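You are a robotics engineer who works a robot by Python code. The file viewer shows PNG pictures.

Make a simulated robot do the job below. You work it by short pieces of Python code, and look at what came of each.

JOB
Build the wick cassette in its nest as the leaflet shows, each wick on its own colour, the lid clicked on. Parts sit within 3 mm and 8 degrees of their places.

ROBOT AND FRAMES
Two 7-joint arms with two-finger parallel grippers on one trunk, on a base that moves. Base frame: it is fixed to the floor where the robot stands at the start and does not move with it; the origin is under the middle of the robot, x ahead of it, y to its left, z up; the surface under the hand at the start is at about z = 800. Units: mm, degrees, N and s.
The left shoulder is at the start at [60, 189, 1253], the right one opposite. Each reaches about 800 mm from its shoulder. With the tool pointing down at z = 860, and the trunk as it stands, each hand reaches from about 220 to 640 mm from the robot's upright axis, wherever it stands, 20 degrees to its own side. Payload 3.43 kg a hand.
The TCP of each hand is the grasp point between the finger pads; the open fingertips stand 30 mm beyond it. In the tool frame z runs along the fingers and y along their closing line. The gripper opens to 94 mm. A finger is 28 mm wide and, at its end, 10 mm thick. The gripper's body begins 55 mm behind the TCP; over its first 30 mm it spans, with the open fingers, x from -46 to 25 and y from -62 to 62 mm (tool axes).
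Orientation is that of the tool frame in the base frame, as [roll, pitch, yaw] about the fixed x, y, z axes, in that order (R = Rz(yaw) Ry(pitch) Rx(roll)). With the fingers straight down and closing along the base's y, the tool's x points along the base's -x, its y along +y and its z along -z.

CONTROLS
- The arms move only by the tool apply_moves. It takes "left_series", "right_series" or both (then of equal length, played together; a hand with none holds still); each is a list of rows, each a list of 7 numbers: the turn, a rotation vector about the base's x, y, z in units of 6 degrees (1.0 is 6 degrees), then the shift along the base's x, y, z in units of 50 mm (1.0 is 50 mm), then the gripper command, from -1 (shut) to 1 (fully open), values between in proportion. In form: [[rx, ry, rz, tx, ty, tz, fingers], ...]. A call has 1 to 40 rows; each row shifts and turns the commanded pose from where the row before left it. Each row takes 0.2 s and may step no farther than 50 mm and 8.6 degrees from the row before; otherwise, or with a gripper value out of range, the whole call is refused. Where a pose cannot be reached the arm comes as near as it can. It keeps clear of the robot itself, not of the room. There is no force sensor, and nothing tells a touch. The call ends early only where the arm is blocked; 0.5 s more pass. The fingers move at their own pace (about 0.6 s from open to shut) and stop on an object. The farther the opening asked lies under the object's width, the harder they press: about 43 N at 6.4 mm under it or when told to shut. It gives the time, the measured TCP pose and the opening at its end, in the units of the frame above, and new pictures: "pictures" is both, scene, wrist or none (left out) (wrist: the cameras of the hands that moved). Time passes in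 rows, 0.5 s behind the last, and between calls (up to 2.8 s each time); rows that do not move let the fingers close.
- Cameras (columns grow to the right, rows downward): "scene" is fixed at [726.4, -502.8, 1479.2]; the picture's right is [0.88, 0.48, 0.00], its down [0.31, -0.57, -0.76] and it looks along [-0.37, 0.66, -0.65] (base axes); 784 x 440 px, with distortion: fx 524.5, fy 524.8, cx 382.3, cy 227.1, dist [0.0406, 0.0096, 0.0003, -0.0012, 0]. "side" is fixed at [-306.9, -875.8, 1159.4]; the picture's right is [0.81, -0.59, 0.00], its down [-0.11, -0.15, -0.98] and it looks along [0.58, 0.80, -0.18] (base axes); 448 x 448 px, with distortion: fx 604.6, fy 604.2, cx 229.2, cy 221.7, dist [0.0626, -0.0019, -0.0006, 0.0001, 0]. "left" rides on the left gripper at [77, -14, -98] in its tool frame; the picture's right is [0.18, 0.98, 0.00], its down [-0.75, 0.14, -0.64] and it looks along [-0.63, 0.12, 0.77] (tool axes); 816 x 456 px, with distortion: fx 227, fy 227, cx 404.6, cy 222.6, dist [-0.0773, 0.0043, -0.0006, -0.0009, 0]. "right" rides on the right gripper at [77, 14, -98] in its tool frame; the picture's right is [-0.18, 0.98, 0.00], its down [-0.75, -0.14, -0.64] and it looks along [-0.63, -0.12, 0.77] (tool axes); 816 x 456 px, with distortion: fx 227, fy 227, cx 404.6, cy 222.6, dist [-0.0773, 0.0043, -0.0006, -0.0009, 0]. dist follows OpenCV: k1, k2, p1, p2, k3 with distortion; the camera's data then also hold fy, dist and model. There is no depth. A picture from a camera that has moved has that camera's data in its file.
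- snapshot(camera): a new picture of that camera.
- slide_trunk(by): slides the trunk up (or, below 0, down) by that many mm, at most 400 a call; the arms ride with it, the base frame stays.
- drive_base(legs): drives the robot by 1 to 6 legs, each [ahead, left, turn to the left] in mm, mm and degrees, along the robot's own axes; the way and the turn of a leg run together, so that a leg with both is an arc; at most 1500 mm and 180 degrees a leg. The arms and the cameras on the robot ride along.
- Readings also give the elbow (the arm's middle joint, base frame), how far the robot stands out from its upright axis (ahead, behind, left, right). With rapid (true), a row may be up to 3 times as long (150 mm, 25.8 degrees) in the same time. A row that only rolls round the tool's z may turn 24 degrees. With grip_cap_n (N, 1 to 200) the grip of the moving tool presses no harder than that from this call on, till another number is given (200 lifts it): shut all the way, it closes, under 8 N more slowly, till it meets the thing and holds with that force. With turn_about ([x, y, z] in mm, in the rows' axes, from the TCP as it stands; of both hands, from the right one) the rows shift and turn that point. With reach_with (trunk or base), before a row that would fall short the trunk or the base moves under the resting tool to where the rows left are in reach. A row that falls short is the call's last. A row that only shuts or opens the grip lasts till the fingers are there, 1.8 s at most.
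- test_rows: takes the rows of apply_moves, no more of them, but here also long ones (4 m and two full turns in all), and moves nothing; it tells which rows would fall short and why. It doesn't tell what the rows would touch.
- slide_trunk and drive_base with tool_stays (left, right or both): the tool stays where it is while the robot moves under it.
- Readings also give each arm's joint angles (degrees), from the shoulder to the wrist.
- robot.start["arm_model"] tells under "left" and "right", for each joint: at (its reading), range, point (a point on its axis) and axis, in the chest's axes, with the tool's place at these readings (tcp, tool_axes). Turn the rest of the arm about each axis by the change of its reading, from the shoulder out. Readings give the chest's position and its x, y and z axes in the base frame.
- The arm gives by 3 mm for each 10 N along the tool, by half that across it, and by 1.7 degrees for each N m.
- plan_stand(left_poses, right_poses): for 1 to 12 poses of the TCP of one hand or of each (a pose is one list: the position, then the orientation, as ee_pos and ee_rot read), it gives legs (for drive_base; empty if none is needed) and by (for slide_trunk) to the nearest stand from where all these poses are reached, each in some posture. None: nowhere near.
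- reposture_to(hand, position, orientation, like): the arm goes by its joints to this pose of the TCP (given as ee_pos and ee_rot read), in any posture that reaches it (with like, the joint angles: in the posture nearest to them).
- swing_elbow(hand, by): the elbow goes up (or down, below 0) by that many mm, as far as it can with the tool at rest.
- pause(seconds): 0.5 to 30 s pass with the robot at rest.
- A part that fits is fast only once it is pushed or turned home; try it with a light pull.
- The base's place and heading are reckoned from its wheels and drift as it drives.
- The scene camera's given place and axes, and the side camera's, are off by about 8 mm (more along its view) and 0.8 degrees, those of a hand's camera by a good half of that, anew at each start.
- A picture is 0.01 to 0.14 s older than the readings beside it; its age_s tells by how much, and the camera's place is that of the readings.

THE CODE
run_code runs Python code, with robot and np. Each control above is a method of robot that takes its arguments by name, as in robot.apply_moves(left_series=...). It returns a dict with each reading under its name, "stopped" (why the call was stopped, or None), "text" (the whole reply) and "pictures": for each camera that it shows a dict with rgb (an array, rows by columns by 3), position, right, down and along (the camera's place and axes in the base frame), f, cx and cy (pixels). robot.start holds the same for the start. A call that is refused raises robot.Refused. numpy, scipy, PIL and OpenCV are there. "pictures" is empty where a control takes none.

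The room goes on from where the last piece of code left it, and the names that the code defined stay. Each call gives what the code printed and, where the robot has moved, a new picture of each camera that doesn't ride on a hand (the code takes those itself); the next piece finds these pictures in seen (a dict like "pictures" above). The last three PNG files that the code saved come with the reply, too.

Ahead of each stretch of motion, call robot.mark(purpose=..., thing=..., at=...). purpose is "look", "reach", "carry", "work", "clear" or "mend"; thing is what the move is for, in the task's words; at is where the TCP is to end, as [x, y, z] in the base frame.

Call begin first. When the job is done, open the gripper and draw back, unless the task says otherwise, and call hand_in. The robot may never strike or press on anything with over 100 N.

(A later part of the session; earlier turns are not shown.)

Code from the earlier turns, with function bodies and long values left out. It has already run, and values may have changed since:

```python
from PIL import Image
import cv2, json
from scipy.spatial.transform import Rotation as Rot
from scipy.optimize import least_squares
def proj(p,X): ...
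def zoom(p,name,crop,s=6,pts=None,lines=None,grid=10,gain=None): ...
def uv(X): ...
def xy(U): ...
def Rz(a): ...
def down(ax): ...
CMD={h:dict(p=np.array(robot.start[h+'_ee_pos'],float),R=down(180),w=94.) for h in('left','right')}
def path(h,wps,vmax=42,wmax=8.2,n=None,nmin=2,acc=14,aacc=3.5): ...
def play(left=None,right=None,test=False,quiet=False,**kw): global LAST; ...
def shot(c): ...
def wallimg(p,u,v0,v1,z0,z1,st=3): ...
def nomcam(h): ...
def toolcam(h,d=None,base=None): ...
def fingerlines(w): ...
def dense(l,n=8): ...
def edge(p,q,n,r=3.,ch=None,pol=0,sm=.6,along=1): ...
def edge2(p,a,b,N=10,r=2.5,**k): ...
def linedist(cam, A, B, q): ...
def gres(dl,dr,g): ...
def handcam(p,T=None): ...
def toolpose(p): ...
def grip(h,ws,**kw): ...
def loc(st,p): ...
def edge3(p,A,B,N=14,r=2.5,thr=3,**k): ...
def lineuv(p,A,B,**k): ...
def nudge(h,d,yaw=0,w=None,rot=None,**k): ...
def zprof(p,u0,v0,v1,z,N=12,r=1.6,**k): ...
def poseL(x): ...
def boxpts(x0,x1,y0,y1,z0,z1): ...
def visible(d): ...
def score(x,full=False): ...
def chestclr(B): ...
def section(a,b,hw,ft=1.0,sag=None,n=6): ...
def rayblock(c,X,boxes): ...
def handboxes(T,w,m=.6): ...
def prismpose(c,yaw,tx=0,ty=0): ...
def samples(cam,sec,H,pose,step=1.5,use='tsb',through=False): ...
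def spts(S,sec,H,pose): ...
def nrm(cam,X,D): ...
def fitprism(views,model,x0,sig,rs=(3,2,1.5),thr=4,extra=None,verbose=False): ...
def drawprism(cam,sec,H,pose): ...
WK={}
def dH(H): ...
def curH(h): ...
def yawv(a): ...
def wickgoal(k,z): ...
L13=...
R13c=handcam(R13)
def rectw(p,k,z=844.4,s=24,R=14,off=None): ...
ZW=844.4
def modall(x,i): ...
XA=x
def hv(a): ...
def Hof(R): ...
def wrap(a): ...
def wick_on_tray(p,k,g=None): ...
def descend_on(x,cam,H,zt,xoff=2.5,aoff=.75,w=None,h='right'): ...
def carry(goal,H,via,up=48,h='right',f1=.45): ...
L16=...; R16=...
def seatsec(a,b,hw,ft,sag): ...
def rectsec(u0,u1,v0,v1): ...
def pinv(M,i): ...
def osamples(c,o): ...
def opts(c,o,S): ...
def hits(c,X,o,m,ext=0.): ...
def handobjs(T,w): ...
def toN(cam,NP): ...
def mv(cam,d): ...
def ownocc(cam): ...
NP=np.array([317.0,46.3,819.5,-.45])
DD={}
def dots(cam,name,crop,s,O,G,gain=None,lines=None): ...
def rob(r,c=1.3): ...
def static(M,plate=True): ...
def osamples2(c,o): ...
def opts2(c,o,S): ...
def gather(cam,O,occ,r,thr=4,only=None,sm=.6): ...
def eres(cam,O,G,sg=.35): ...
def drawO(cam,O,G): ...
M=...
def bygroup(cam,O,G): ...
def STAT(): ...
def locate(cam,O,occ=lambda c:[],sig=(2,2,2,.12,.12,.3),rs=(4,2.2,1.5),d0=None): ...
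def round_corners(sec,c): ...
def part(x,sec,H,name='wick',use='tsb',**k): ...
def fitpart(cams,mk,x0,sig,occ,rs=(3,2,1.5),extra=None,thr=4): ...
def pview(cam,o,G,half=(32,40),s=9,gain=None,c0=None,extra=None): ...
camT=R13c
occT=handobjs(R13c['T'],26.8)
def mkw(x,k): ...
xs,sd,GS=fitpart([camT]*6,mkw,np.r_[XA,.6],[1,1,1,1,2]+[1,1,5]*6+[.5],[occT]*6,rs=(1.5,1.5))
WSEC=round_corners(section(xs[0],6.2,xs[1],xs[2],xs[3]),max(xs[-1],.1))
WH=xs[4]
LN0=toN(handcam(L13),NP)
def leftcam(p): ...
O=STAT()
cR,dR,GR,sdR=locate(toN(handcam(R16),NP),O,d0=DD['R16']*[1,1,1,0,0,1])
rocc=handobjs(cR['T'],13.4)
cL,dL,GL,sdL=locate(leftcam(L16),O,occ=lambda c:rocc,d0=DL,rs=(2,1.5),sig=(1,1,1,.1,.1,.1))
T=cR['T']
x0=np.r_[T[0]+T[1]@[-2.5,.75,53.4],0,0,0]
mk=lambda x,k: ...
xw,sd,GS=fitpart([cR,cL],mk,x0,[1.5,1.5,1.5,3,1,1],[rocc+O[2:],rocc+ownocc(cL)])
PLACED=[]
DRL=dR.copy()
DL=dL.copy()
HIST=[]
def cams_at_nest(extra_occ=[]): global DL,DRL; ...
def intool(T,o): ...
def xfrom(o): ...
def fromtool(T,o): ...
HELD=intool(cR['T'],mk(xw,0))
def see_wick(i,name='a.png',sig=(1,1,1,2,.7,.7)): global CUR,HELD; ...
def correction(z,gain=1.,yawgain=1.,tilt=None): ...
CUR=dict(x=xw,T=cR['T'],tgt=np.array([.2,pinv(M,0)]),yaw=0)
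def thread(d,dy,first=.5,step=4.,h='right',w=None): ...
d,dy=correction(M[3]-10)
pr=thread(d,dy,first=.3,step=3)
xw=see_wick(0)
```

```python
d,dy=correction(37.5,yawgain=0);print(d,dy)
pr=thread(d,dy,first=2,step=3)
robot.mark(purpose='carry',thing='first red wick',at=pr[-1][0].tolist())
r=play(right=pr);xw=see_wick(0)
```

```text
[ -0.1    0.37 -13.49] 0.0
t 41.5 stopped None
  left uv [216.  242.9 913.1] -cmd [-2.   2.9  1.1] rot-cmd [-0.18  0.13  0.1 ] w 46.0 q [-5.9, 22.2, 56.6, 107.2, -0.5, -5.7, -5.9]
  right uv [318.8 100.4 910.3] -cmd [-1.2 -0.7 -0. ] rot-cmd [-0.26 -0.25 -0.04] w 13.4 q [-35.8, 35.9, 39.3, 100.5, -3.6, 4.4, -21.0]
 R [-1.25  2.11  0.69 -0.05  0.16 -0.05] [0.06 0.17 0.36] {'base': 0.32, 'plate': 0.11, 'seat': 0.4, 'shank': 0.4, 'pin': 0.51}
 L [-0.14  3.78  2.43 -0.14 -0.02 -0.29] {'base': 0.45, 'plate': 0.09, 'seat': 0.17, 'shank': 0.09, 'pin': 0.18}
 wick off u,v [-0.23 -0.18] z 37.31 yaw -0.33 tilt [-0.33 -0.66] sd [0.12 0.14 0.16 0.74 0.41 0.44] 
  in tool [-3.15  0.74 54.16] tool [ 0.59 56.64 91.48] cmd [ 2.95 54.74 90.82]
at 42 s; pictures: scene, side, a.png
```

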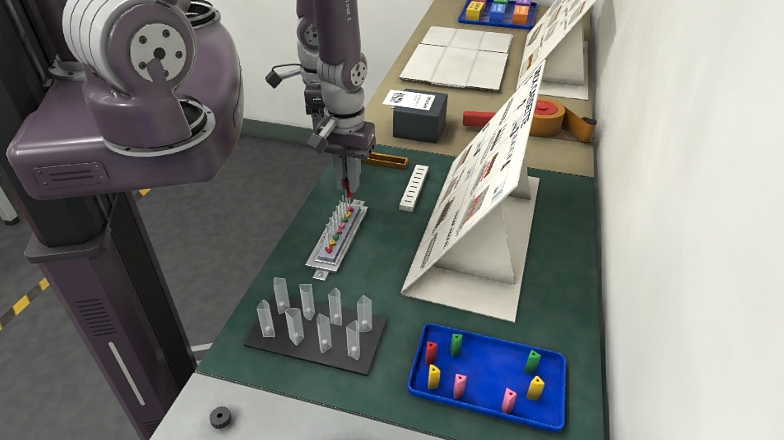

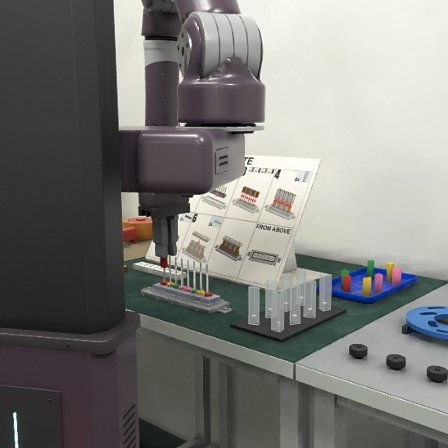

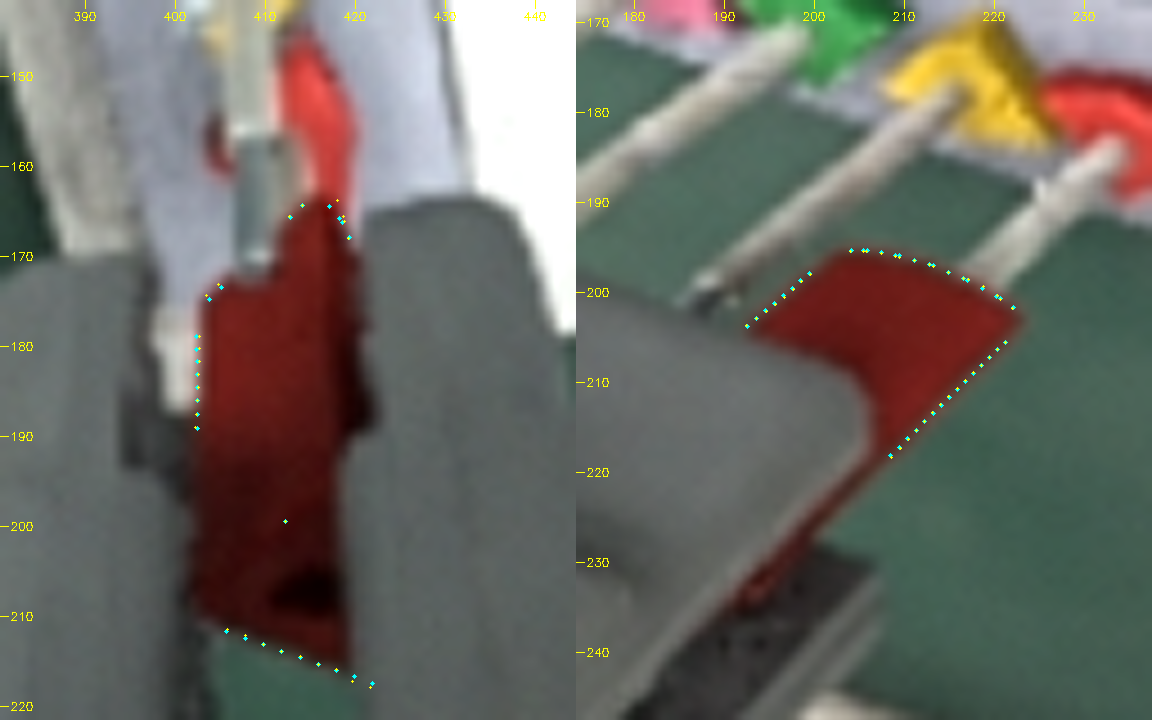

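```python
d,dy=correction(5.6,yawgain=0,gain=.7);print(d,dy)
pr=nudge('right',d,0,vmax=8,acc=4)
robot.mark(purpose='carry',thing='first red wick',at=pr[-1][0].tolist())
r=play(right=pr);xw=see_wick(0)
```

```text
[  0.17   0.12 -31.71] 0.0
t 43.1 stopped None
  left uv [215.7 242.6 913.1] -cmd [-2.3  2.6  1.1] rot-cmd [-0.18  0.13  0.1 ] w 46.0 q [-5.9, 21.8, 55.9, 108.2, -0.5, -5.6, -5.8]
  right uv [318.6  99.9 880.4] -cmd [-1.5 -1.3  1.8] rot-cmd [ 0.08  0.12 -0.04] w 13.4 q [-35.6, 39.1, 43.1, 95.1, 0.2, 2.5, -25.1]
 R [-1.32  3.15  0.04 -0.01  0.   -0.03] [0.05 0.14 0.3 ] {'base': 0.37, 'plate': 0.11, 'seat': 0.29, 'pin': 1.02, 'shank': 0.06}
 L [-0.33  3.2   2.19 -0.17 -0.   -0.28] {'base': 0.43, 'plate': 0.07, 'seat': 0.21, 'shank': 0.1, 'pin': 0.38}
 wick off u,v [-0.75  0.17] z 6.47 yaw -0.50 tilt [-0.18 -0.34] sd [0.16 0.19 0.32 0.9  0.5  0.42] 
  in tool [-3.03  0.91 54.5 ] tool [ 0.28 56.69 60.96] cmd [ 3.11 54.86 59.11]
at 43 s; pictures: scene, side, a.png
```

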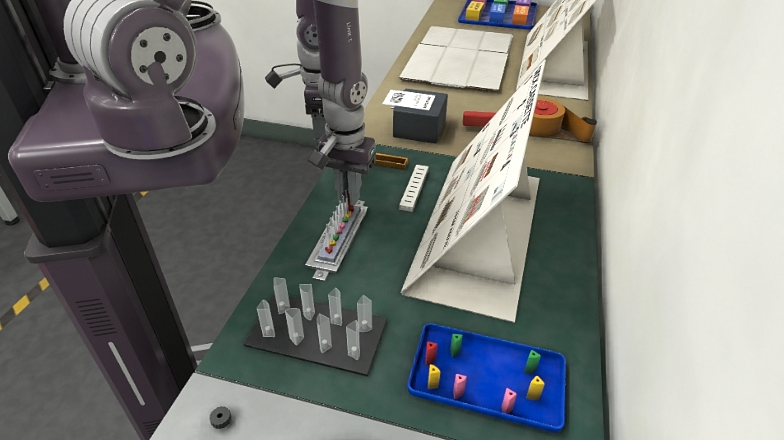

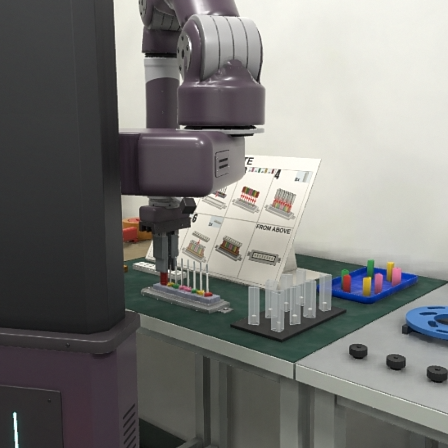

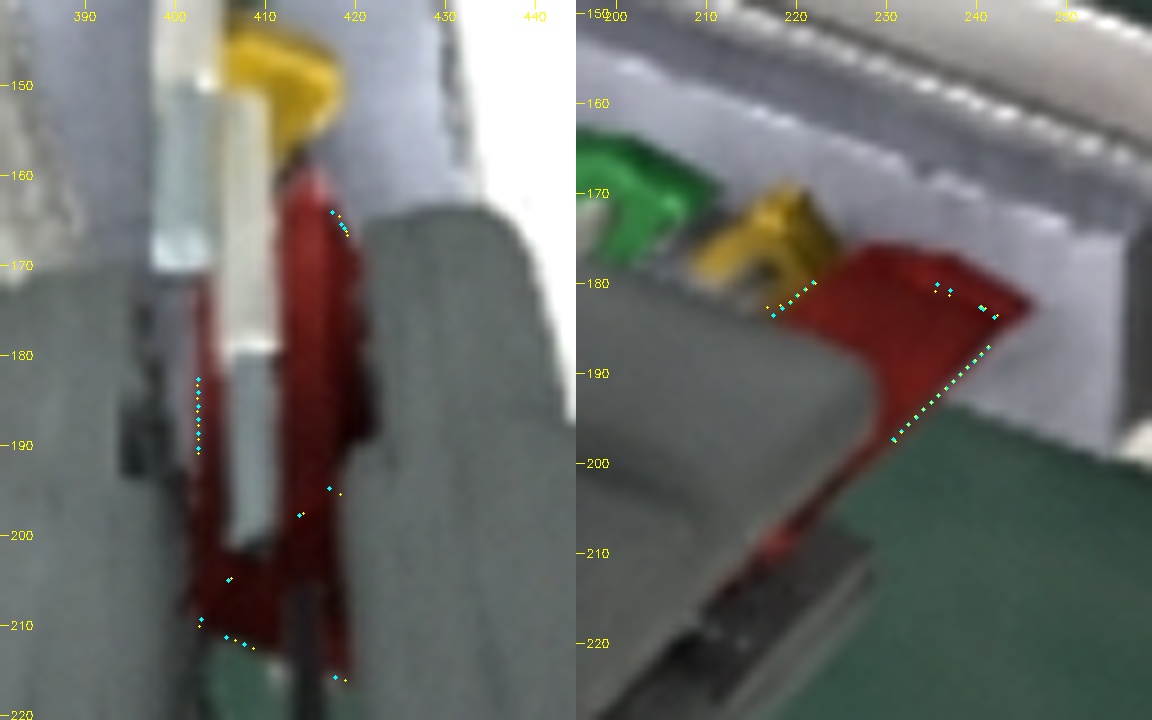

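```python
OFFW=np.array([-4.6,-8.0]);BIAS=np.array([-1.,-1.3,1.])
def leave_and_reach(goal,H,via,w0,w1,up=42,h='right'):
    c=uv(CMD[h]['p']);dy=H-curH(h)
    pts=[c+[0,0,up]]+[np.array(v,float) for v in via]+[np.array(goal,float)]
    L=np.array([np.linalg.norm(b-a) for a,b in zip(pts[:-1],pts[1:])]);L[-1]*=.6;L/=L.sum()
    CMD[h]['w']=w0
    wps=[(xy(pts[0]),None,w0)]+[(xy(p_),yawv(dy*l),w1) for p_,l in zip(pts[1:],L)]
    return [(CMD[h]['p'].copy(),CMD[h]['R'],w0)],path(h,wps,vmax=45,acc=13)
def hovergoal(k,H,z=886):
    x=WK[k];return np.r_[x[:2]+OFFW,z]+.75*hv(x[2])+2.5*hv(H)-BIAS
def placed_wick(i): return dict(part([.2*(1-2*(i%2)),pinv(M,i),6.6,(i%2)*180,0,0],WSEC,WH),n='placed%d'%i,use='')
def check_placed(i,name='c.png'):
    global DL
    pL=shot('left');O=STAT();cL,dL,GL,sdL=locate(leftcam(pL),O,occ=lambda c:PLACED,d0=DL,rs=(2.6,1.8,1.5),sig=(1,1,1,.08,.08,.08));DL=dL
    mk=lambda x,k:part(x,WSEC,WH,use='ts',on=i);x0=[.2*(1-2*(i%2)),pinv(M,i),6.6,(i%2)*180,0,0]
    xw,sd,GS=fitpart([cL],mk,x0,[.25,.25,3,8,.4,.4],[[o for o in O[2:] if not o['n'].startswith('shank')]+[o for o in PLACED if o['n']!='placed%d'%i]],rs=(2,1.5,1.5))
    print('placed',i,(xw-x0).round(2),'sd',sd.round(2));zoom(cL,name,(45,100,285,235),6,gain=(5,1.25),pts=drawO(cL,[mk(xw,0)],GS[0])[::3])
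def next_wick(k,H,label):
    g=hovergoal(k,H);a,b=leave_and_reach(g,H,[(440,-90,945),(g[0]-45,g[1]+5,925)],22,25)
    t=play(right=a+b,test=True)
    if 'every row' not in t: return None
    robot.mark(purpose='clear',thing='wick on its seat',at=CMD['right']['p'].tolist());play(right=a,quiet=True)
    robot.mark(purpose='reach',thing=label,at=b[-1][0].tolist());r=play(right=b)
    p=shot('right');x,cam,im=wick_on_tray(p,k);Image.fromarray(im).save('a.png');return x,cam
PLACED.append(placed_wick(0))
x,cam=next_wick('y2',189,'first yellow wick');check_placed(0)
```

```text
17 rows: every row is in reach
t 47.5 stopped None
  left uv [217.2 239.3 913. ] -cmd [-0.8 -0.7  1. ] rot-cmd [-0.09  0.18  0.1 ] w 46.0 q [-5.9, 23.1, 56.4, 107.2, -0.5, -6.4, -5.9]
  right uv [ 684.  -204.2  885.3] -cmd [-2.2 -2.2  0.3] rot-cmd [-0.11  0.28 -0.  ] w 24.5 q [30.2, 70.4, 16.2, 53.9, -0.1, 39.7, -11.9]
y2 wick [ 687.22 -204.98   98.96] sd [0.07 0.04 0.78] cost/n 0.21 tool [ 684.52 -203.91  885.25] H 189.01
placed 0 [-0.05 -0.1  -0.07 -0.72  0.02  0.09] sd [0.22 0.16 0.31 0.67 0.28 0.35]
at 47 s; pictures: scene, side, a.png, c.png
```

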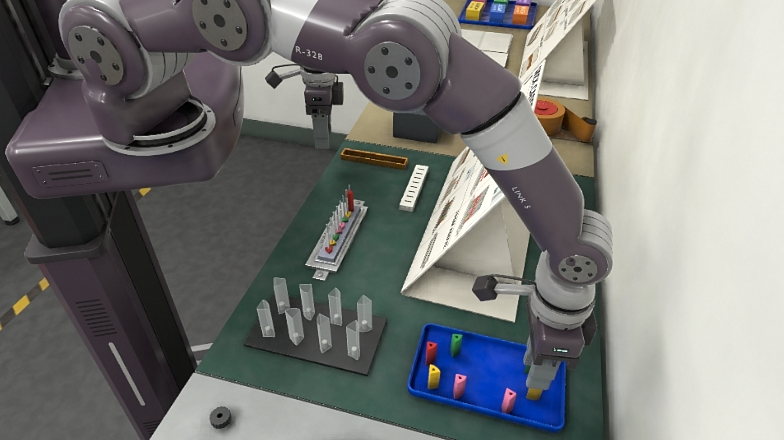

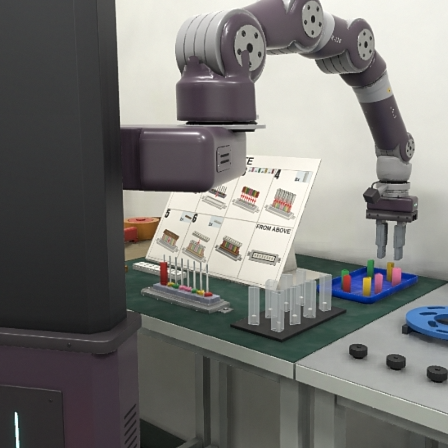

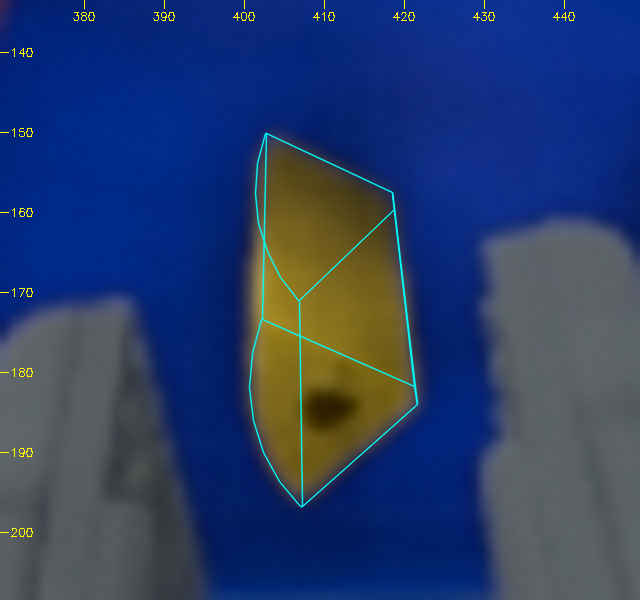

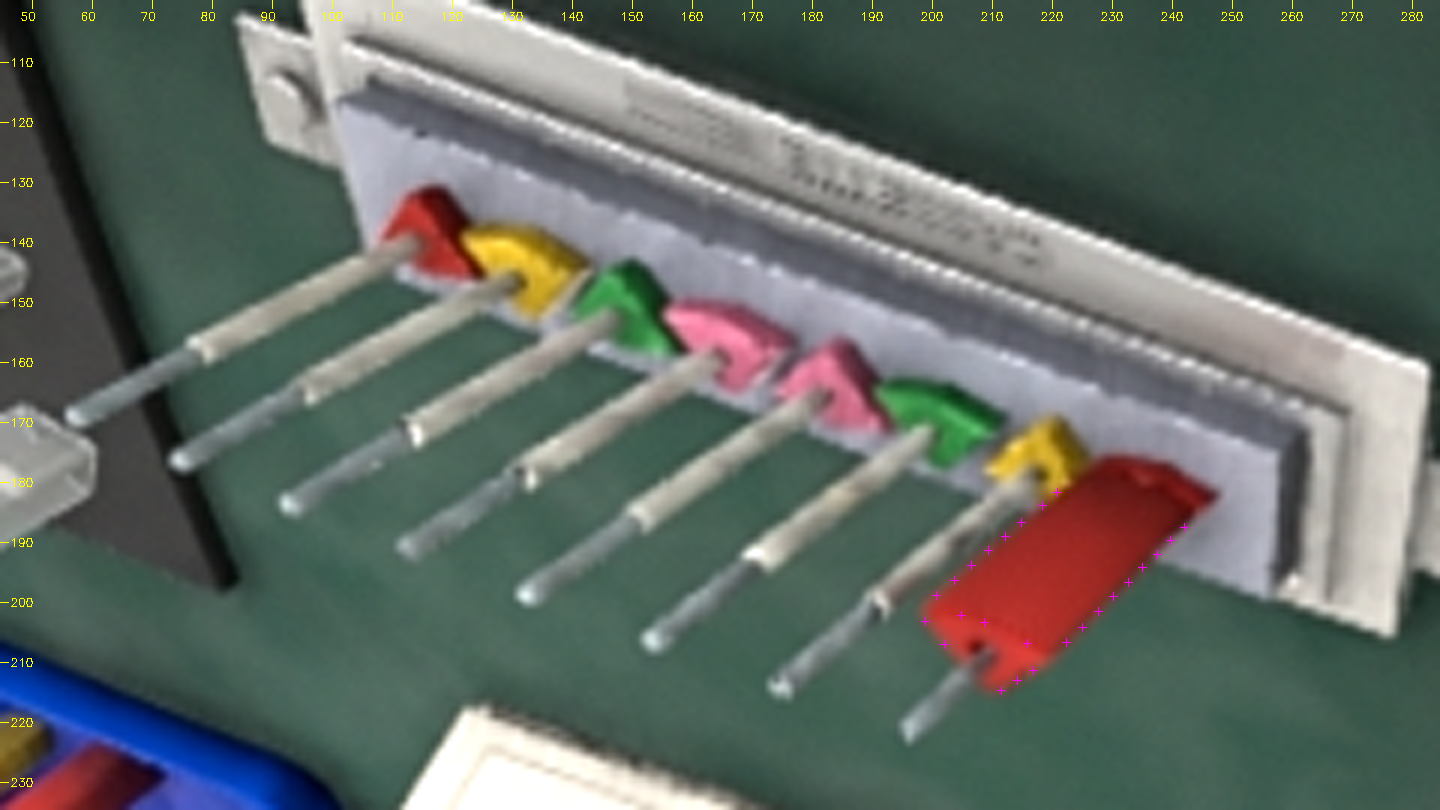

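```python
def cmd_for_tool(tn):   # commanded table position that puts the tool at tn (model frame)
    return NP[:3]+np.array(tn)-np.array([-1.65-.00785*tn[1],2.5,1.6])-ADJ
ADJ=np.zeros(3)
def pick_wick(x,cam,i,label,H,via=None):
    global HELD
    pr=descend_on(x,cam,H,ZW+14,w=24)
    robot.mark(purpose='reach',thing=label,at=pr[-1][0].tolist());play(right=pr,quiet=True)
    r=grip('right',[0],grip_cap_n=12,quiet=True);print('width',r['right_gripper_width'])
    if not 12.3<r['right_gripper_width']<14.6: return False
    s=1-2*(i%2);tn=np.array([s*(.2+.75),pinv(M,i)-3,M[3]+4.2+54.3]);goal=cmd_for_tool(tn);c=uv(CMD['right']['p'])
    via=via or [(c[0]-18,c[1]+3,925),(440,-95,960)]
    pr=carry(goal,269.5,via+[(goal[0]+10,goal[1]-18,956)])
    t=play(right=pr,test=True)
    if 'every row' not in t: return False
    robot.mark(purpose='carry',thing=label,at=pr[-1][0].tolist());play(right=pr)
    Rt=down(270);HELD=intool((tn,Rt),part([s*.2,pinv(M,i),M[3]+4.2,(i%2)*180,0,0],WSEC,WH))
    return True
if pick_wick(x,cam,1,'first yellow wick',x[2]+90): xw=see_wick(1,sig=(1.5,1.5,1.5,3,.7,.7))
```

```text
delta [  0.12  -0.71 -26.85] yaw -0.05
width 13.0
17 rows: every row is in reach
t 54.9 stopped None
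  left uv [215.5 242.3 913.2] -cmd [-2.5  2.3  1.2] rot-cmd [-0.23  0.22  0.  ] w 46.0 q [-5.9, 23.2, 56.3, 107.0, -0.5, -6.2, -5.9]
  right uv [316.3  84.2 937. ] -cmd [-1.7  0.8 -0.8] rot-cmd [-0.02  0.1  -0.1 ] w 13.3 q [-34.5, 28.6, 41.8, 104.8, 1.5, 4.7, -29.3]
 R [-0.72  2.28  0.63  0.   -0.03 -0.02] [0.06 0.21 0.43] {'base': 0.4, 'plate': 0.1, 'seat': 0.4, 'shank': 0.23, 'pin': 0.56}
 L [ 0.07  3.07  1.89 -0.17 -0.04 -0.28] {'base': 0.39, 'plate': 0.13, 'seat': 0.17, 'pin': 0.14, 'shank': 0.1}
 wick off u,v [-1.74  1.62] z 63.63 yaw 0.28 tilt [0.67 1.22] sd [0.14 0.13 0.12 0.87 0.3  0.31] 
  in tool [-3.81 -0.22 55.21] tool [ -2.08  40.37 118.83] cmd [  1.01  37.15 118.29]
at 55 s; pictures: scene, side, a.png
```

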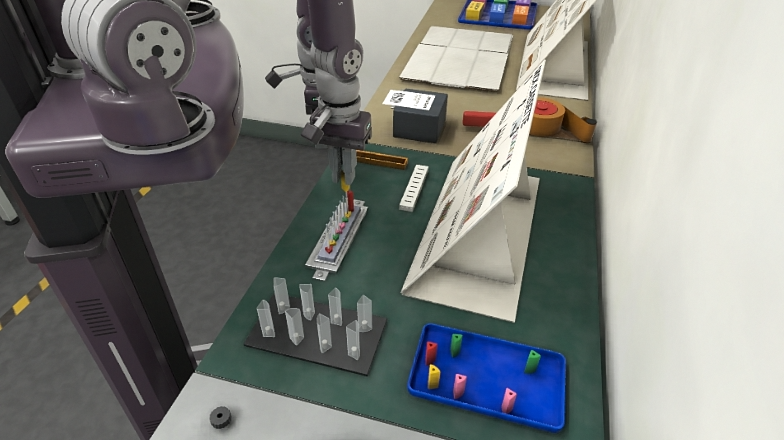

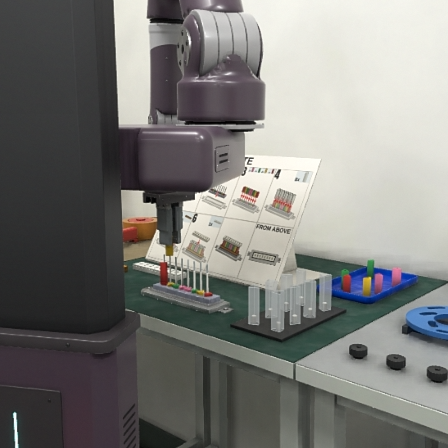

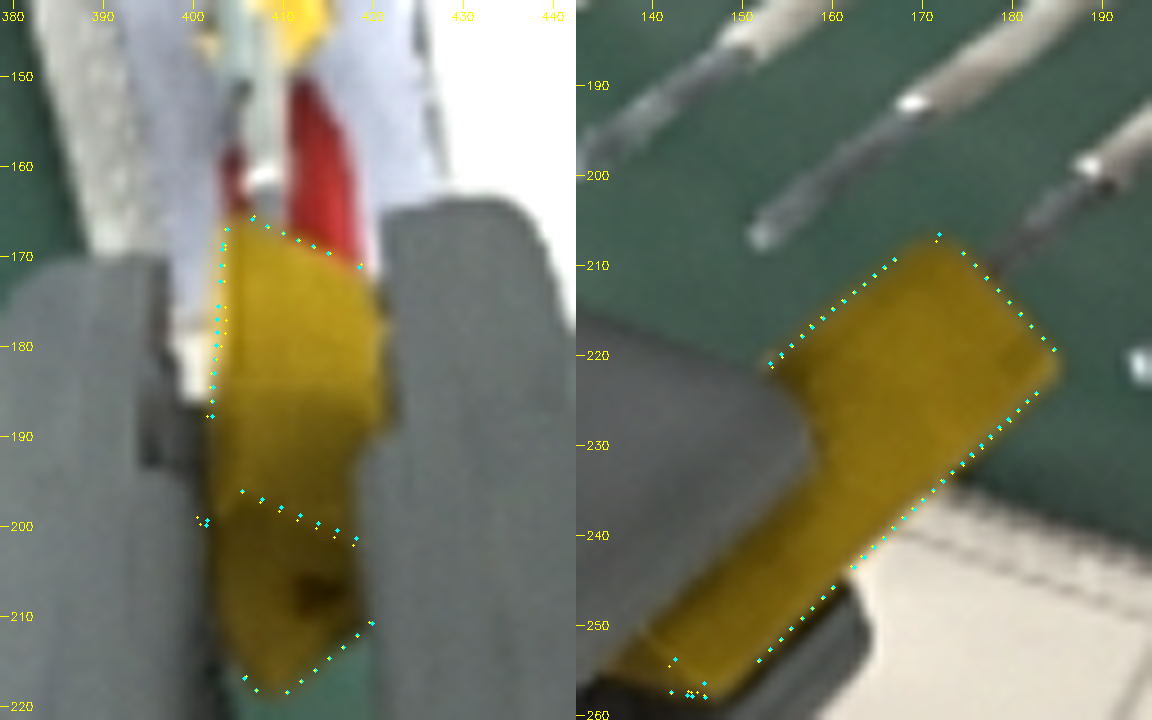

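```python
def centre(i,label,z,see,tol=.75,maxit=3):
    for it in range(maxit):
        if np.linalg.norm(CUR['x'][:2]-CUR['tgt'])<tol and abs(wrap(CUR['x'][3]-CUR['yaw']))<2: return True
        d,dy=correction(z,yawgain=1 if abs(wrap(CUR['x'][3]-CUR['yaw']))>1 else 0);print('correct',d,round(dy,2))
        pr=nudge('right',d,dy,vmax=6,acc=4,nmin=1)
        robot.mark(purpose='carry',thing=label,at=pr[-1][0].tolist());play(right=pr,quiet=True);see(i)
    return np.linalg.norm(CUR['x'][:2]-CUR['tgt'])<tol
def down_to(i,label,z,see,gain=1.,first=.3,step=3):
    d,dy=correction(z,yawgain=0,gain=gain);print('down',d);z0=((CUR['x'][:3]-CUR['T'][0])@CUR['T'][1]).copy()
    pr=thread(d,0,first=first,step=step)
    robot.mark(purpose='carry',thing=label,at=pr[-1][0].tolist());play(right=pr,quiet=True);x=see(i)
    slip=((CUR['x'][:3]-CUR['T'][0])@CUR['T'][1])-z0;print('  z err %.2f'%(x[2]-z),'slip',slip.round(2));return x[2]-z<1.6 and np.abs(slip).max()<1.2
lab='first yellow wick'
if centre(1,lab,M[3]+1.8,see_wick): ok=down_to(1,lab,51,see_wick)
```

```text
correct [ 1.73 -1.64 -0.43] -0.0
 R [ 0.07  3.5   0.65 -0.01 -0.03  0.  ] [0.06 0.21 0.42] {'base': 0.49, 'plate': 0.1, 'seat': 0.31, 'shank': 0.12, 'pin': 0.5}
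 L [ 0.14  3.07  1.78 -0.18 -0.06 -0.27] {'base': 0.39, 'plate': 0.15, 'seat': 0.19, 'pin': 0.13, 'shank': 0.11}
 wick off u,v [ 0.7  -0.11] z 62.99 yaw 0.99 tilt [0.88 1.4 ] sd [0.14 0.15 0.12 0.81 0.31 0.31] 
  in tool [-3.97 -0.1  55.3 ] tool [  0.52  38.53 118.29] cmd [  2.74  35.51 117.86]
down [ -0.7    0.11 -11.99]
 R [-0.59  3.15  0.15  0.03 -0.1  -0.04] [0.06 0.18 0.41] {'base': 0.45, 'plate': 0.09, 'seat': 0.33, 'shank': 0.11, 'pin': 0.44}
 L [ 0.21  2.81  1.63 -0.19 -0.08 -0.24] {'base': 0.33, 'plate': 0.19, 'seat': 0.19, 'pin': 0.21, 'shank': 0.09}
 wick off u,v [-0.94 -0.18] z 51.50 yaw -0.30 tilt [0.79 1.78] sd [0.14 0.14 0.13 0.78 0.3  0.31] 
  in tool [-3.96  0.01 54.84] tool [ -1.14  38.54 106.34] cmd [  2.04  35.62 105.87]
  z err 0.50 slip [ 0.01  0.12 -0.46]
at 57 s; pictures: scene, side, a.png
```

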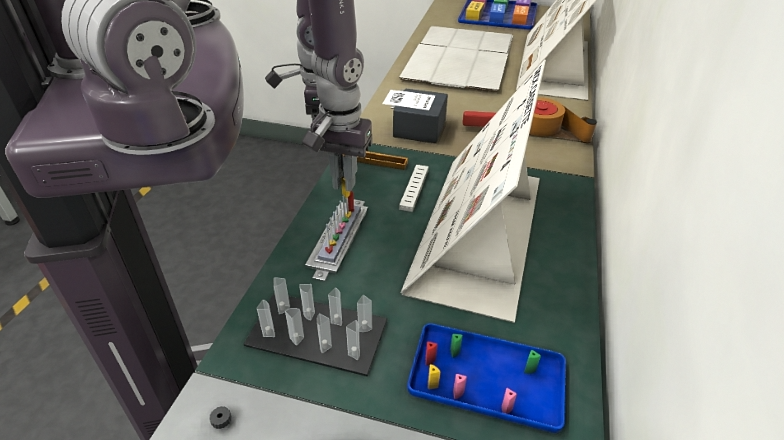

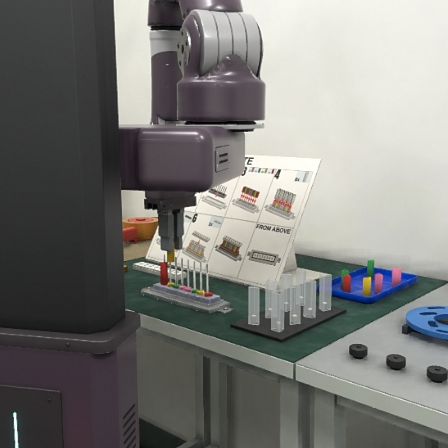

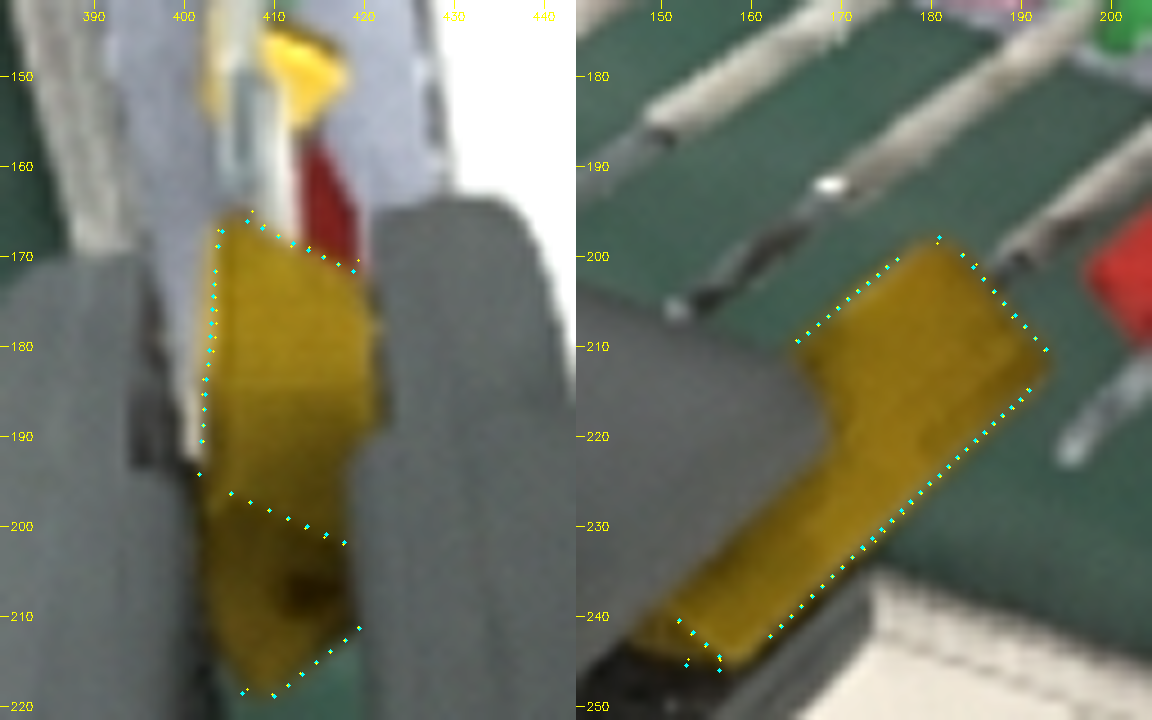

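```python
PO=np.zeros(3)  # plate offset in the base's frame (du,dv,dyaw)
def STAT(po=None):
    po=PO if po is None else po
    O=static(M);O[0]['w']=.25
    for o in O:
        if o['n'].startswith('seat'): o['w']=.4
    O[1]['pose']=(np.array([po[0],po[1],M[17]]),Rz(M[18]+po[2]));return O
def cams_at_nest(extra_occ=[],rsR=(4,2.2)):
    global DRL,DL,PO
    pR=shot('right');pL=shot('left');O=STAT();nR=toN(handcam(pR),NP);nL=leftcam(pL)
    hold=lambda c:[fromtool(c['T'],o) for o in extra_occ]
    d0=DRL*[1,1,1,0,0,1]
    cR,dR,GR,sdR=locate(nR,O,occ=lambda c:PLACED+hold(c),d0=d0,sig=(1.5,1.5,1.5,.12,.12,.2),rs=rsR)
    rocc=handobjs(cR['T'],pR['w'])
    cL,dL,GL,sdL=locate(nL,O,occ=lambda c:rocc+PLACED+hold(cR),d0=DL,rs=(2.6,1.8),sig=(1,1,1,.06,.06,.06))
    GR=gather(cR,O,ownocc(cR)+PLACED+hold(cR),1.5);GL=gather(cL,O,ownocc(cL)+rocc+PLACED+hold(cR),1.5)
    def f(x):
        O2=list(O);O2[1]=dict(O[1],pose=(np.array([x[12],x[13],M[17]]),Rz(M[18]+x[14])))
        return np.r_[rob(eres(mv(nR,x[:6]),O2,GR))*.6,rob(eres(mv(nL,x[6:12]),O2,GL))*.6,(x[:6]-d0)/[1.5,1.5,1.5,.1,.1,.2],(x[6:12]-DL0)/[1.5,1.5,1.5,.1,.1,.15],(x[12:]-PO)/[.25,.25,.15]]
    s=least_squares(f,np.r_[dR,dL,PO],max_nfev=8);dR,dL,PO=s.x[:6],s.x[6:12],s.x[12:];O=STAT();cR=mv(nR,dR);cL=mv(nL,dL);rocc=handobjs(cR['T'],pR['w'])
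    DL=dL.copy();DRL=.6*DRL+.4*dR
    print(' R',dR,{k:v[1] for k,v in bygroup(cR,O,GR).items()});print(' L',dL,{k:v[1] for k,v in bygroup(cL,O,GL).items()},'PO',PO)
    return cR,cL,rocc,O
DL0=DD['L13'].copy()
def see_wick(i,name='a.png',sig=(1,1,1,2,.7,.25)):
    global HELD,CUR
    cR,cL,rocc,O=cams_at_nest([HELD]);x0=xfrom(fromtool(cR['T'],HELD));x0[3]=(i%2)*180+wrap(x0[3]-(i%2)*180)
    tz=-cR['T'][1][:,2];t5=np.degrees(tz[0]);x0[0]+=np.radians(x0[5]-t5)*WH*.5;x0[5]=t5
    mk=lambda x,k:part(x,WSEC,WH,held=True,on=i)
    xw,sd,GS=fitpart([cR,cL],mk,x0,sig,[rocc+O[2:]+PLACED,rocc+ownocc(cL)+[o for o in O[2:] if o.get('pin')!=i]+PLACED])
    o=mk(xw,0);HELD=intool(cR['T'],o);tgt=np.array([.2*(1-2*(i%2)),pinv(M,i)])
    print(' wick off u,v',(xw[:2]-tgt).round(2),'z %.2f yaw %.2f tilt'%(xw[2],wrap(xw[3]-(i%2)*180)),xw[4:].round(2),'\n  in tool',((xw[:3]-cR['T'][0])@cR['T'][1]).round(2),'tool',cR['T'][0].round(2),'tool-cmd',(cR['T'][0]-(uv(CMD['right']['p'])-NP[:3])).round(2))
    Image.fromarray(np.hstack([pview(cR,o,GS[0],gain=(0,1.6)),pview(cL,o,GS[1],gain=(0,1.3))])).save(name)
    CUR=dict(x=xw,T=cR['T'],tgt=tgt,yaw=(i%2)*180,cR=cR,cL=cL);HIST.append((i,xw.copy(),cR['T'],CMD['right']['p'].copy()))
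    return xw
xw=see_wick(1);xw=see_wick(1)
```

```text
R [-0.71  3.12  0.12  0.02 -0.04 -0.  ] {'base': 0.32, 'plate': 0.1, 'seat': 0.33, 'shank': 0.05, 'pin': 0.41}
 L [-0.09  3.07  1.92 -0.09  0.01 -0.12] {'base': 0.34, 'plate': 0.13, 'seat': 0.19, 'pin': 0.15, 'shank': 0.1} PO [-0.18 -0.09  0.02]
 wick off u,v [-0.46 -0.39] z 51.38 yaw -2.41 tilt [0.42 0.47] 
  in tool [-3.77 -0.56 54.92] tool [ -1.16  38.52 106.3 ] tool-cmd [-3.2   2.9   0.44]
 R [-0.74  3.1   0.12  0.02 -0.02  0.01] {'base': 0.31, 'plate': 0.1, 'seat': 0.35, 'shank': 0.07, 'pin': 0.39}
 L [-0.1   3.08  1.93 -0.09  0.01 -0.12] {'base': 0.35, 'plate': 0.13, 'seat': 0.19, 'pin': 0.15, 'shank': 0.09} PO [-0.21 -0.14  0.03]
 wick off u,v [-0.48 -0.42] z 51.35 yaw -3.00 tilt [0.32 0.45] 
  in tool [-3.76 -0.56 54.95] tool [ -1.17  38.5  106.3 ] tool-cmd [-3.21  2.88  0.44]
at 57 s; pictures: a.png
```

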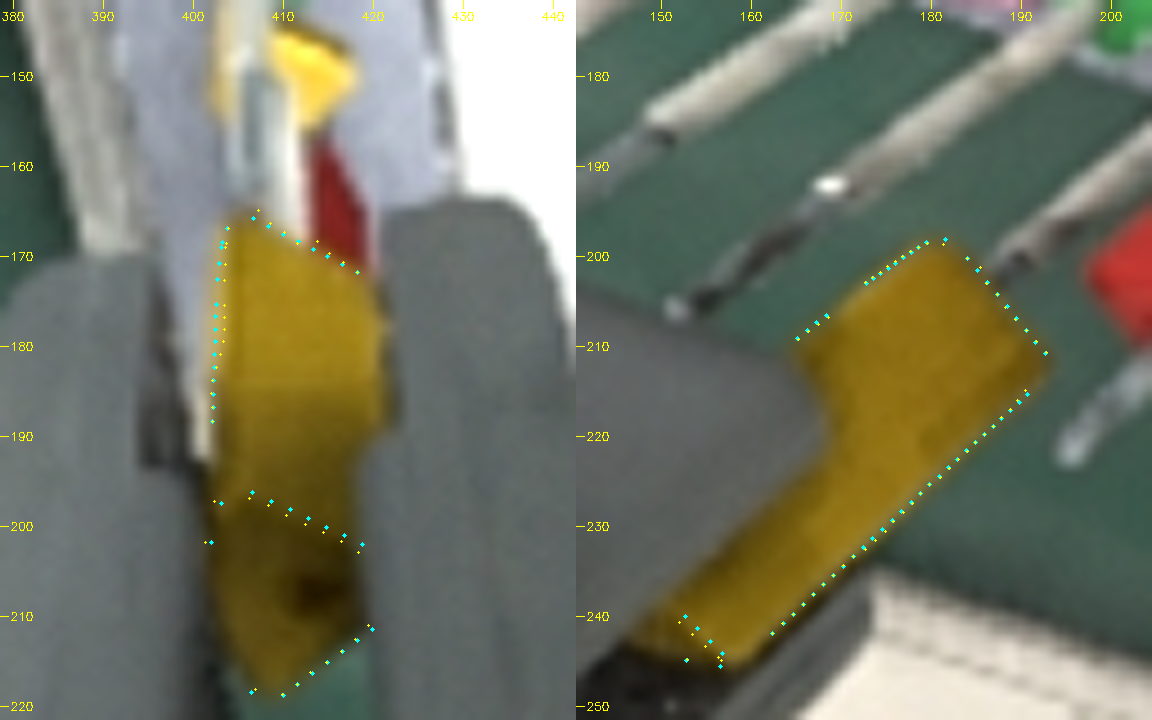

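```python
def see_wick(i,name='a.png',sig=(1,1,1,1.,.7,.3)):
    global HELD,CUR
    cR,cL,rocc,O=cams_at_nest([HELD]);x0=xfrom(fromtool(cR['T'],HELD));R=cR['T'][1]
    x0[3]=(i%2)*180+wrap(np.degrees(np.arctan2(R[1,0],R[0,0]))+90+(0 if R[1,0]<0 else 180))
    t5=np.degrees(-R[0,2]);x0[0]+=np.radians(x0[5]-t5)*WH*.5;x0[5]=t5;x0[4]=np.degrees(R[1,2])
    mk=lambda x,k:part(x,WSEC,WH,held=True,on=i)
    xw,sd,GS=fitpart([cR,cL],mk,x0,sig,[rocc+O[2:]+PLACED,rocc+ownocc(cL)+[o for o in O[2:] if o.get('pin')!=i]+PLACED])
    o=mk(xw,0);HELD=intool(cR['T'],o);tgt=np.array([.2*(1-2*(i%2)),pinv(M,i)])
    print(' wick off u,v',(xw[:2]-tgt).round(2),'z %.2f yaw %.2f tilt'%(xw[2],wrap(xw[3]-(i%2)*180)),xw[4:].round(2),'\n  in tool',((xw[:3]-cR['T'][0])@cR['T'][1]).round(2),'tool',cR['T'][0].round(2),'tool-cmd',(cR['T'][0]-(uv(CMD['right']['p'])-NP[:3])).round(2))
    Image.fromarray(np.hstack([pview(cR,o,GS[0],gain=(0,1.6)),pview(cL,o,GS[1],gain=(0,1.3))])).save(name)
    CUR=dict(x=xw,T=cR['T'],tgt=tgt,yaw=(i%2)*180,cR=cR,cL=cL);HIST.append((i,xw.copy(),cR['T'],CMD['right']['p'].copy()))
    return xw
def seat(i,label,z=6.3,see=None,gain=.5):
    d,dy=correction(z,yawgain=0,gain=gain);print('seat',d);pr=nudge('right',d,0,vmax=9,acc=4.5)
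    robot.mark(purpose='carry',thing=label,at=pr[-1][0].tolist());play(right=pr,quiet=True);return (see or see_wick)(i)
xw=see_wick(1)
if down_to(1,lab,37.5,see_wick,gain=.6,first=2): xw=seat(1,lab)
```

```text
R [-0.75  3.09  0.11  0.02 -0.02  0.02] {'base': 0.29, 'plate': 0.1, 'seat': 0.32, 'shank': 0.08, 'pin': 0.26}
 L [-0.1   3.07  1.92 -0.09  0.01 -0.12] {'base': 0.34, 'plate': 0.12, 'seat': 0.19, 'pin': 0.12, 'shank': 0.1} PO [-0.22 -0.16  0.04]
 wick off u,v [-0.5  -0.47] z 51.33 yaw -1.51 tilt [0.22 0.61] 
  in tool [-3.72 -0.55 54.96] tool [ -1.18  38.5  106.3 ] tool-cmd [-3.22  2.87  0.43]
down [  0.3    0.28 -13.83]
 R [-1.18  2.95  0.3  -0.01  0.01 -0.05] {'base': 0.16, 'plate': 0.09, 'seat': 0.41, 'shank': 0.08, 'pin': 0.35}
 L [-0.22  3.28  2.24 -0.08  0.01 -0.2 ] {'base': 0.41, 'plate': 0.07, 'seat': 0.17, 'pin': 0.17, 'shank': 0.1} PO [-0.24 -0.16 -0.01]
 wick off u,v [-0.14  0.12] z 37.78 yaw -0.62 tilt [0.26 0.54] 
  in tool [-3.54 -0.42 54.94] tool [-0.67 39.14 92.72] tool-cmd [-3.01  3.24  0.68]
  z err 0.28 slip [ 0.18  0.13 -0.02]
seat [  0.07  -0.06 -31.48]
 R [-1.06  3.18  0.6  -0.    0.01 -0.08] {'base': 0.41, 'plate': 0.09, 'pin': 0.09, 'seat': 0.29, 'shank': 0.08}
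 L [-0.43  3.44  2.19 -0.07  0.01 -0.2 ] {'base': 0.46, 'plate': 0.11, 'seat': 0.16, 'pin': 0.1, 'shank': 0.09} PO [-0.37 -0.18 -0.06]
 wick off u,v [-0.57 -0.52] z 7.20 yaw 0.27 tilt [-0.51  0.09] 
  in tool [-3.56 -0.34 54.68] tool [-1.04 38.59 61.88] tool-cmd [-3.45  2.74  1.33]
at 59 s; pictures: scene, side, a.png
```

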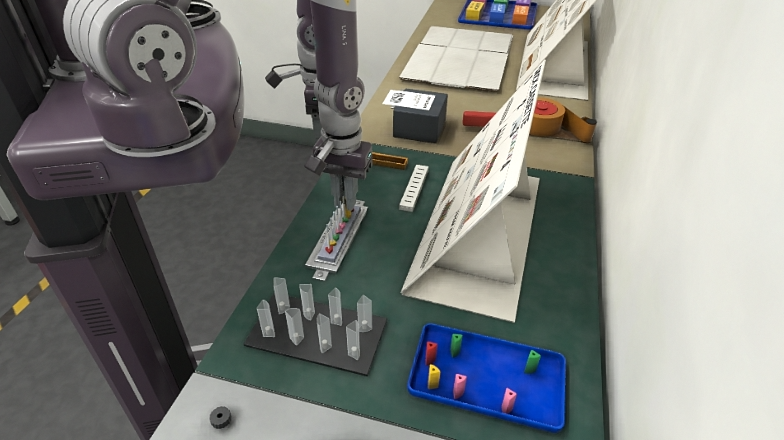

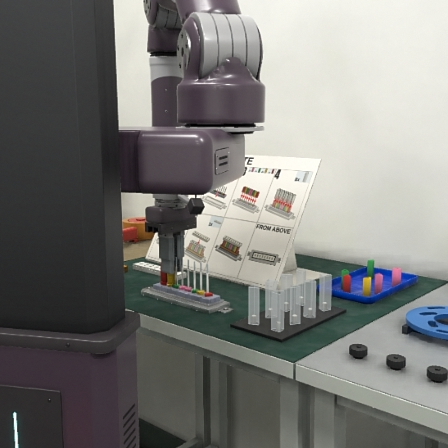

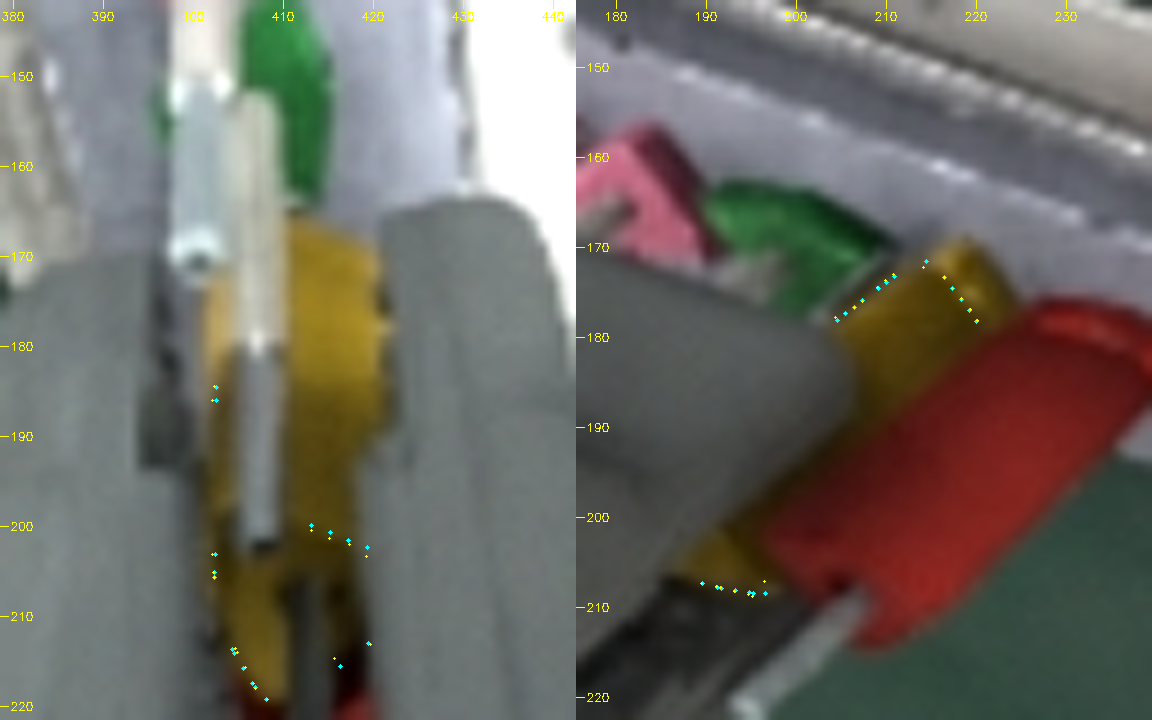

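```python
OFFW=np.array([-4.9,-8.7]);BIAS=np.array([-1.5,-1.6,.5]);ADJ=np.array([-.7,.4,-.8])
def hovergoal(k,H,z=886,xoff=2.5):
    x=WK[k];return np.r_[x[:2]+OFFW,z]+.75*hv(x[2])+xoff*hv(H)-BIAS
def next_wick(k,H,label,xoff=2.5):
    g=hovergoal(k,H,xoff=xoff);a,b=leave_and_reach(g,H,[(440,-90,945),(g[0]-40,g[1]+2,925)],22,25)
    t=play(right=a+b,test=True)
    if 'every row' not in t: return None
    robot.mark(purpose='clear',thing='wick on its seat',at=CMD['right']['p'].tolist());play(right=a,quiet=True)
    robot.mark(purpose='reach',thing=label,at=b[-1][0].tolist());r=play(right=b)
    p=shot('right');x,cam,im=wick_on_tray(p,k);Image.fromarray(im).save('a.png');return x,cam
PLACED.append(placed_wick(1));WK['g2'][2]=115.5
x,cam=next_wick('g2',205.5,'first green wick',xoff=-3.3);check_placed(1)
```

```text
16 rows: every row is in reach
t 63.8 stopped None
  left uv [216.7 240.1 913.7] -cmd [-1.3  0.1  1.7] rot-cmd [-0.23  0.22  0.  ] w 46.0 q [-5.9, 23.4, 54.7, 108.7, -0.4, -6.5, -5.9]
  right uv [ 681.8 -159.1  885.3] -cmd [-2.1 -0.4 -0.2] rot-cmd [0.24 0.19 0.1 ] w 25.7 q [25.4, 69.2, 15.9, 56.4, 0.5, 38.5, -24.3]
g2 wick [ 680.01 -163.04  114.61] sd [0.07 0.04 0.83] cost/n 0.22 tool [ 681.88 -159.44  885.72] H 205.64
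placed 1 [-0.23 -0.3   0.57 -0.08  0.35 -0.26] sd [0.22 0.19 0.29 1.07 0.31 0.35]
at 64 s; pictures: scene, side, a.png, c.png
```

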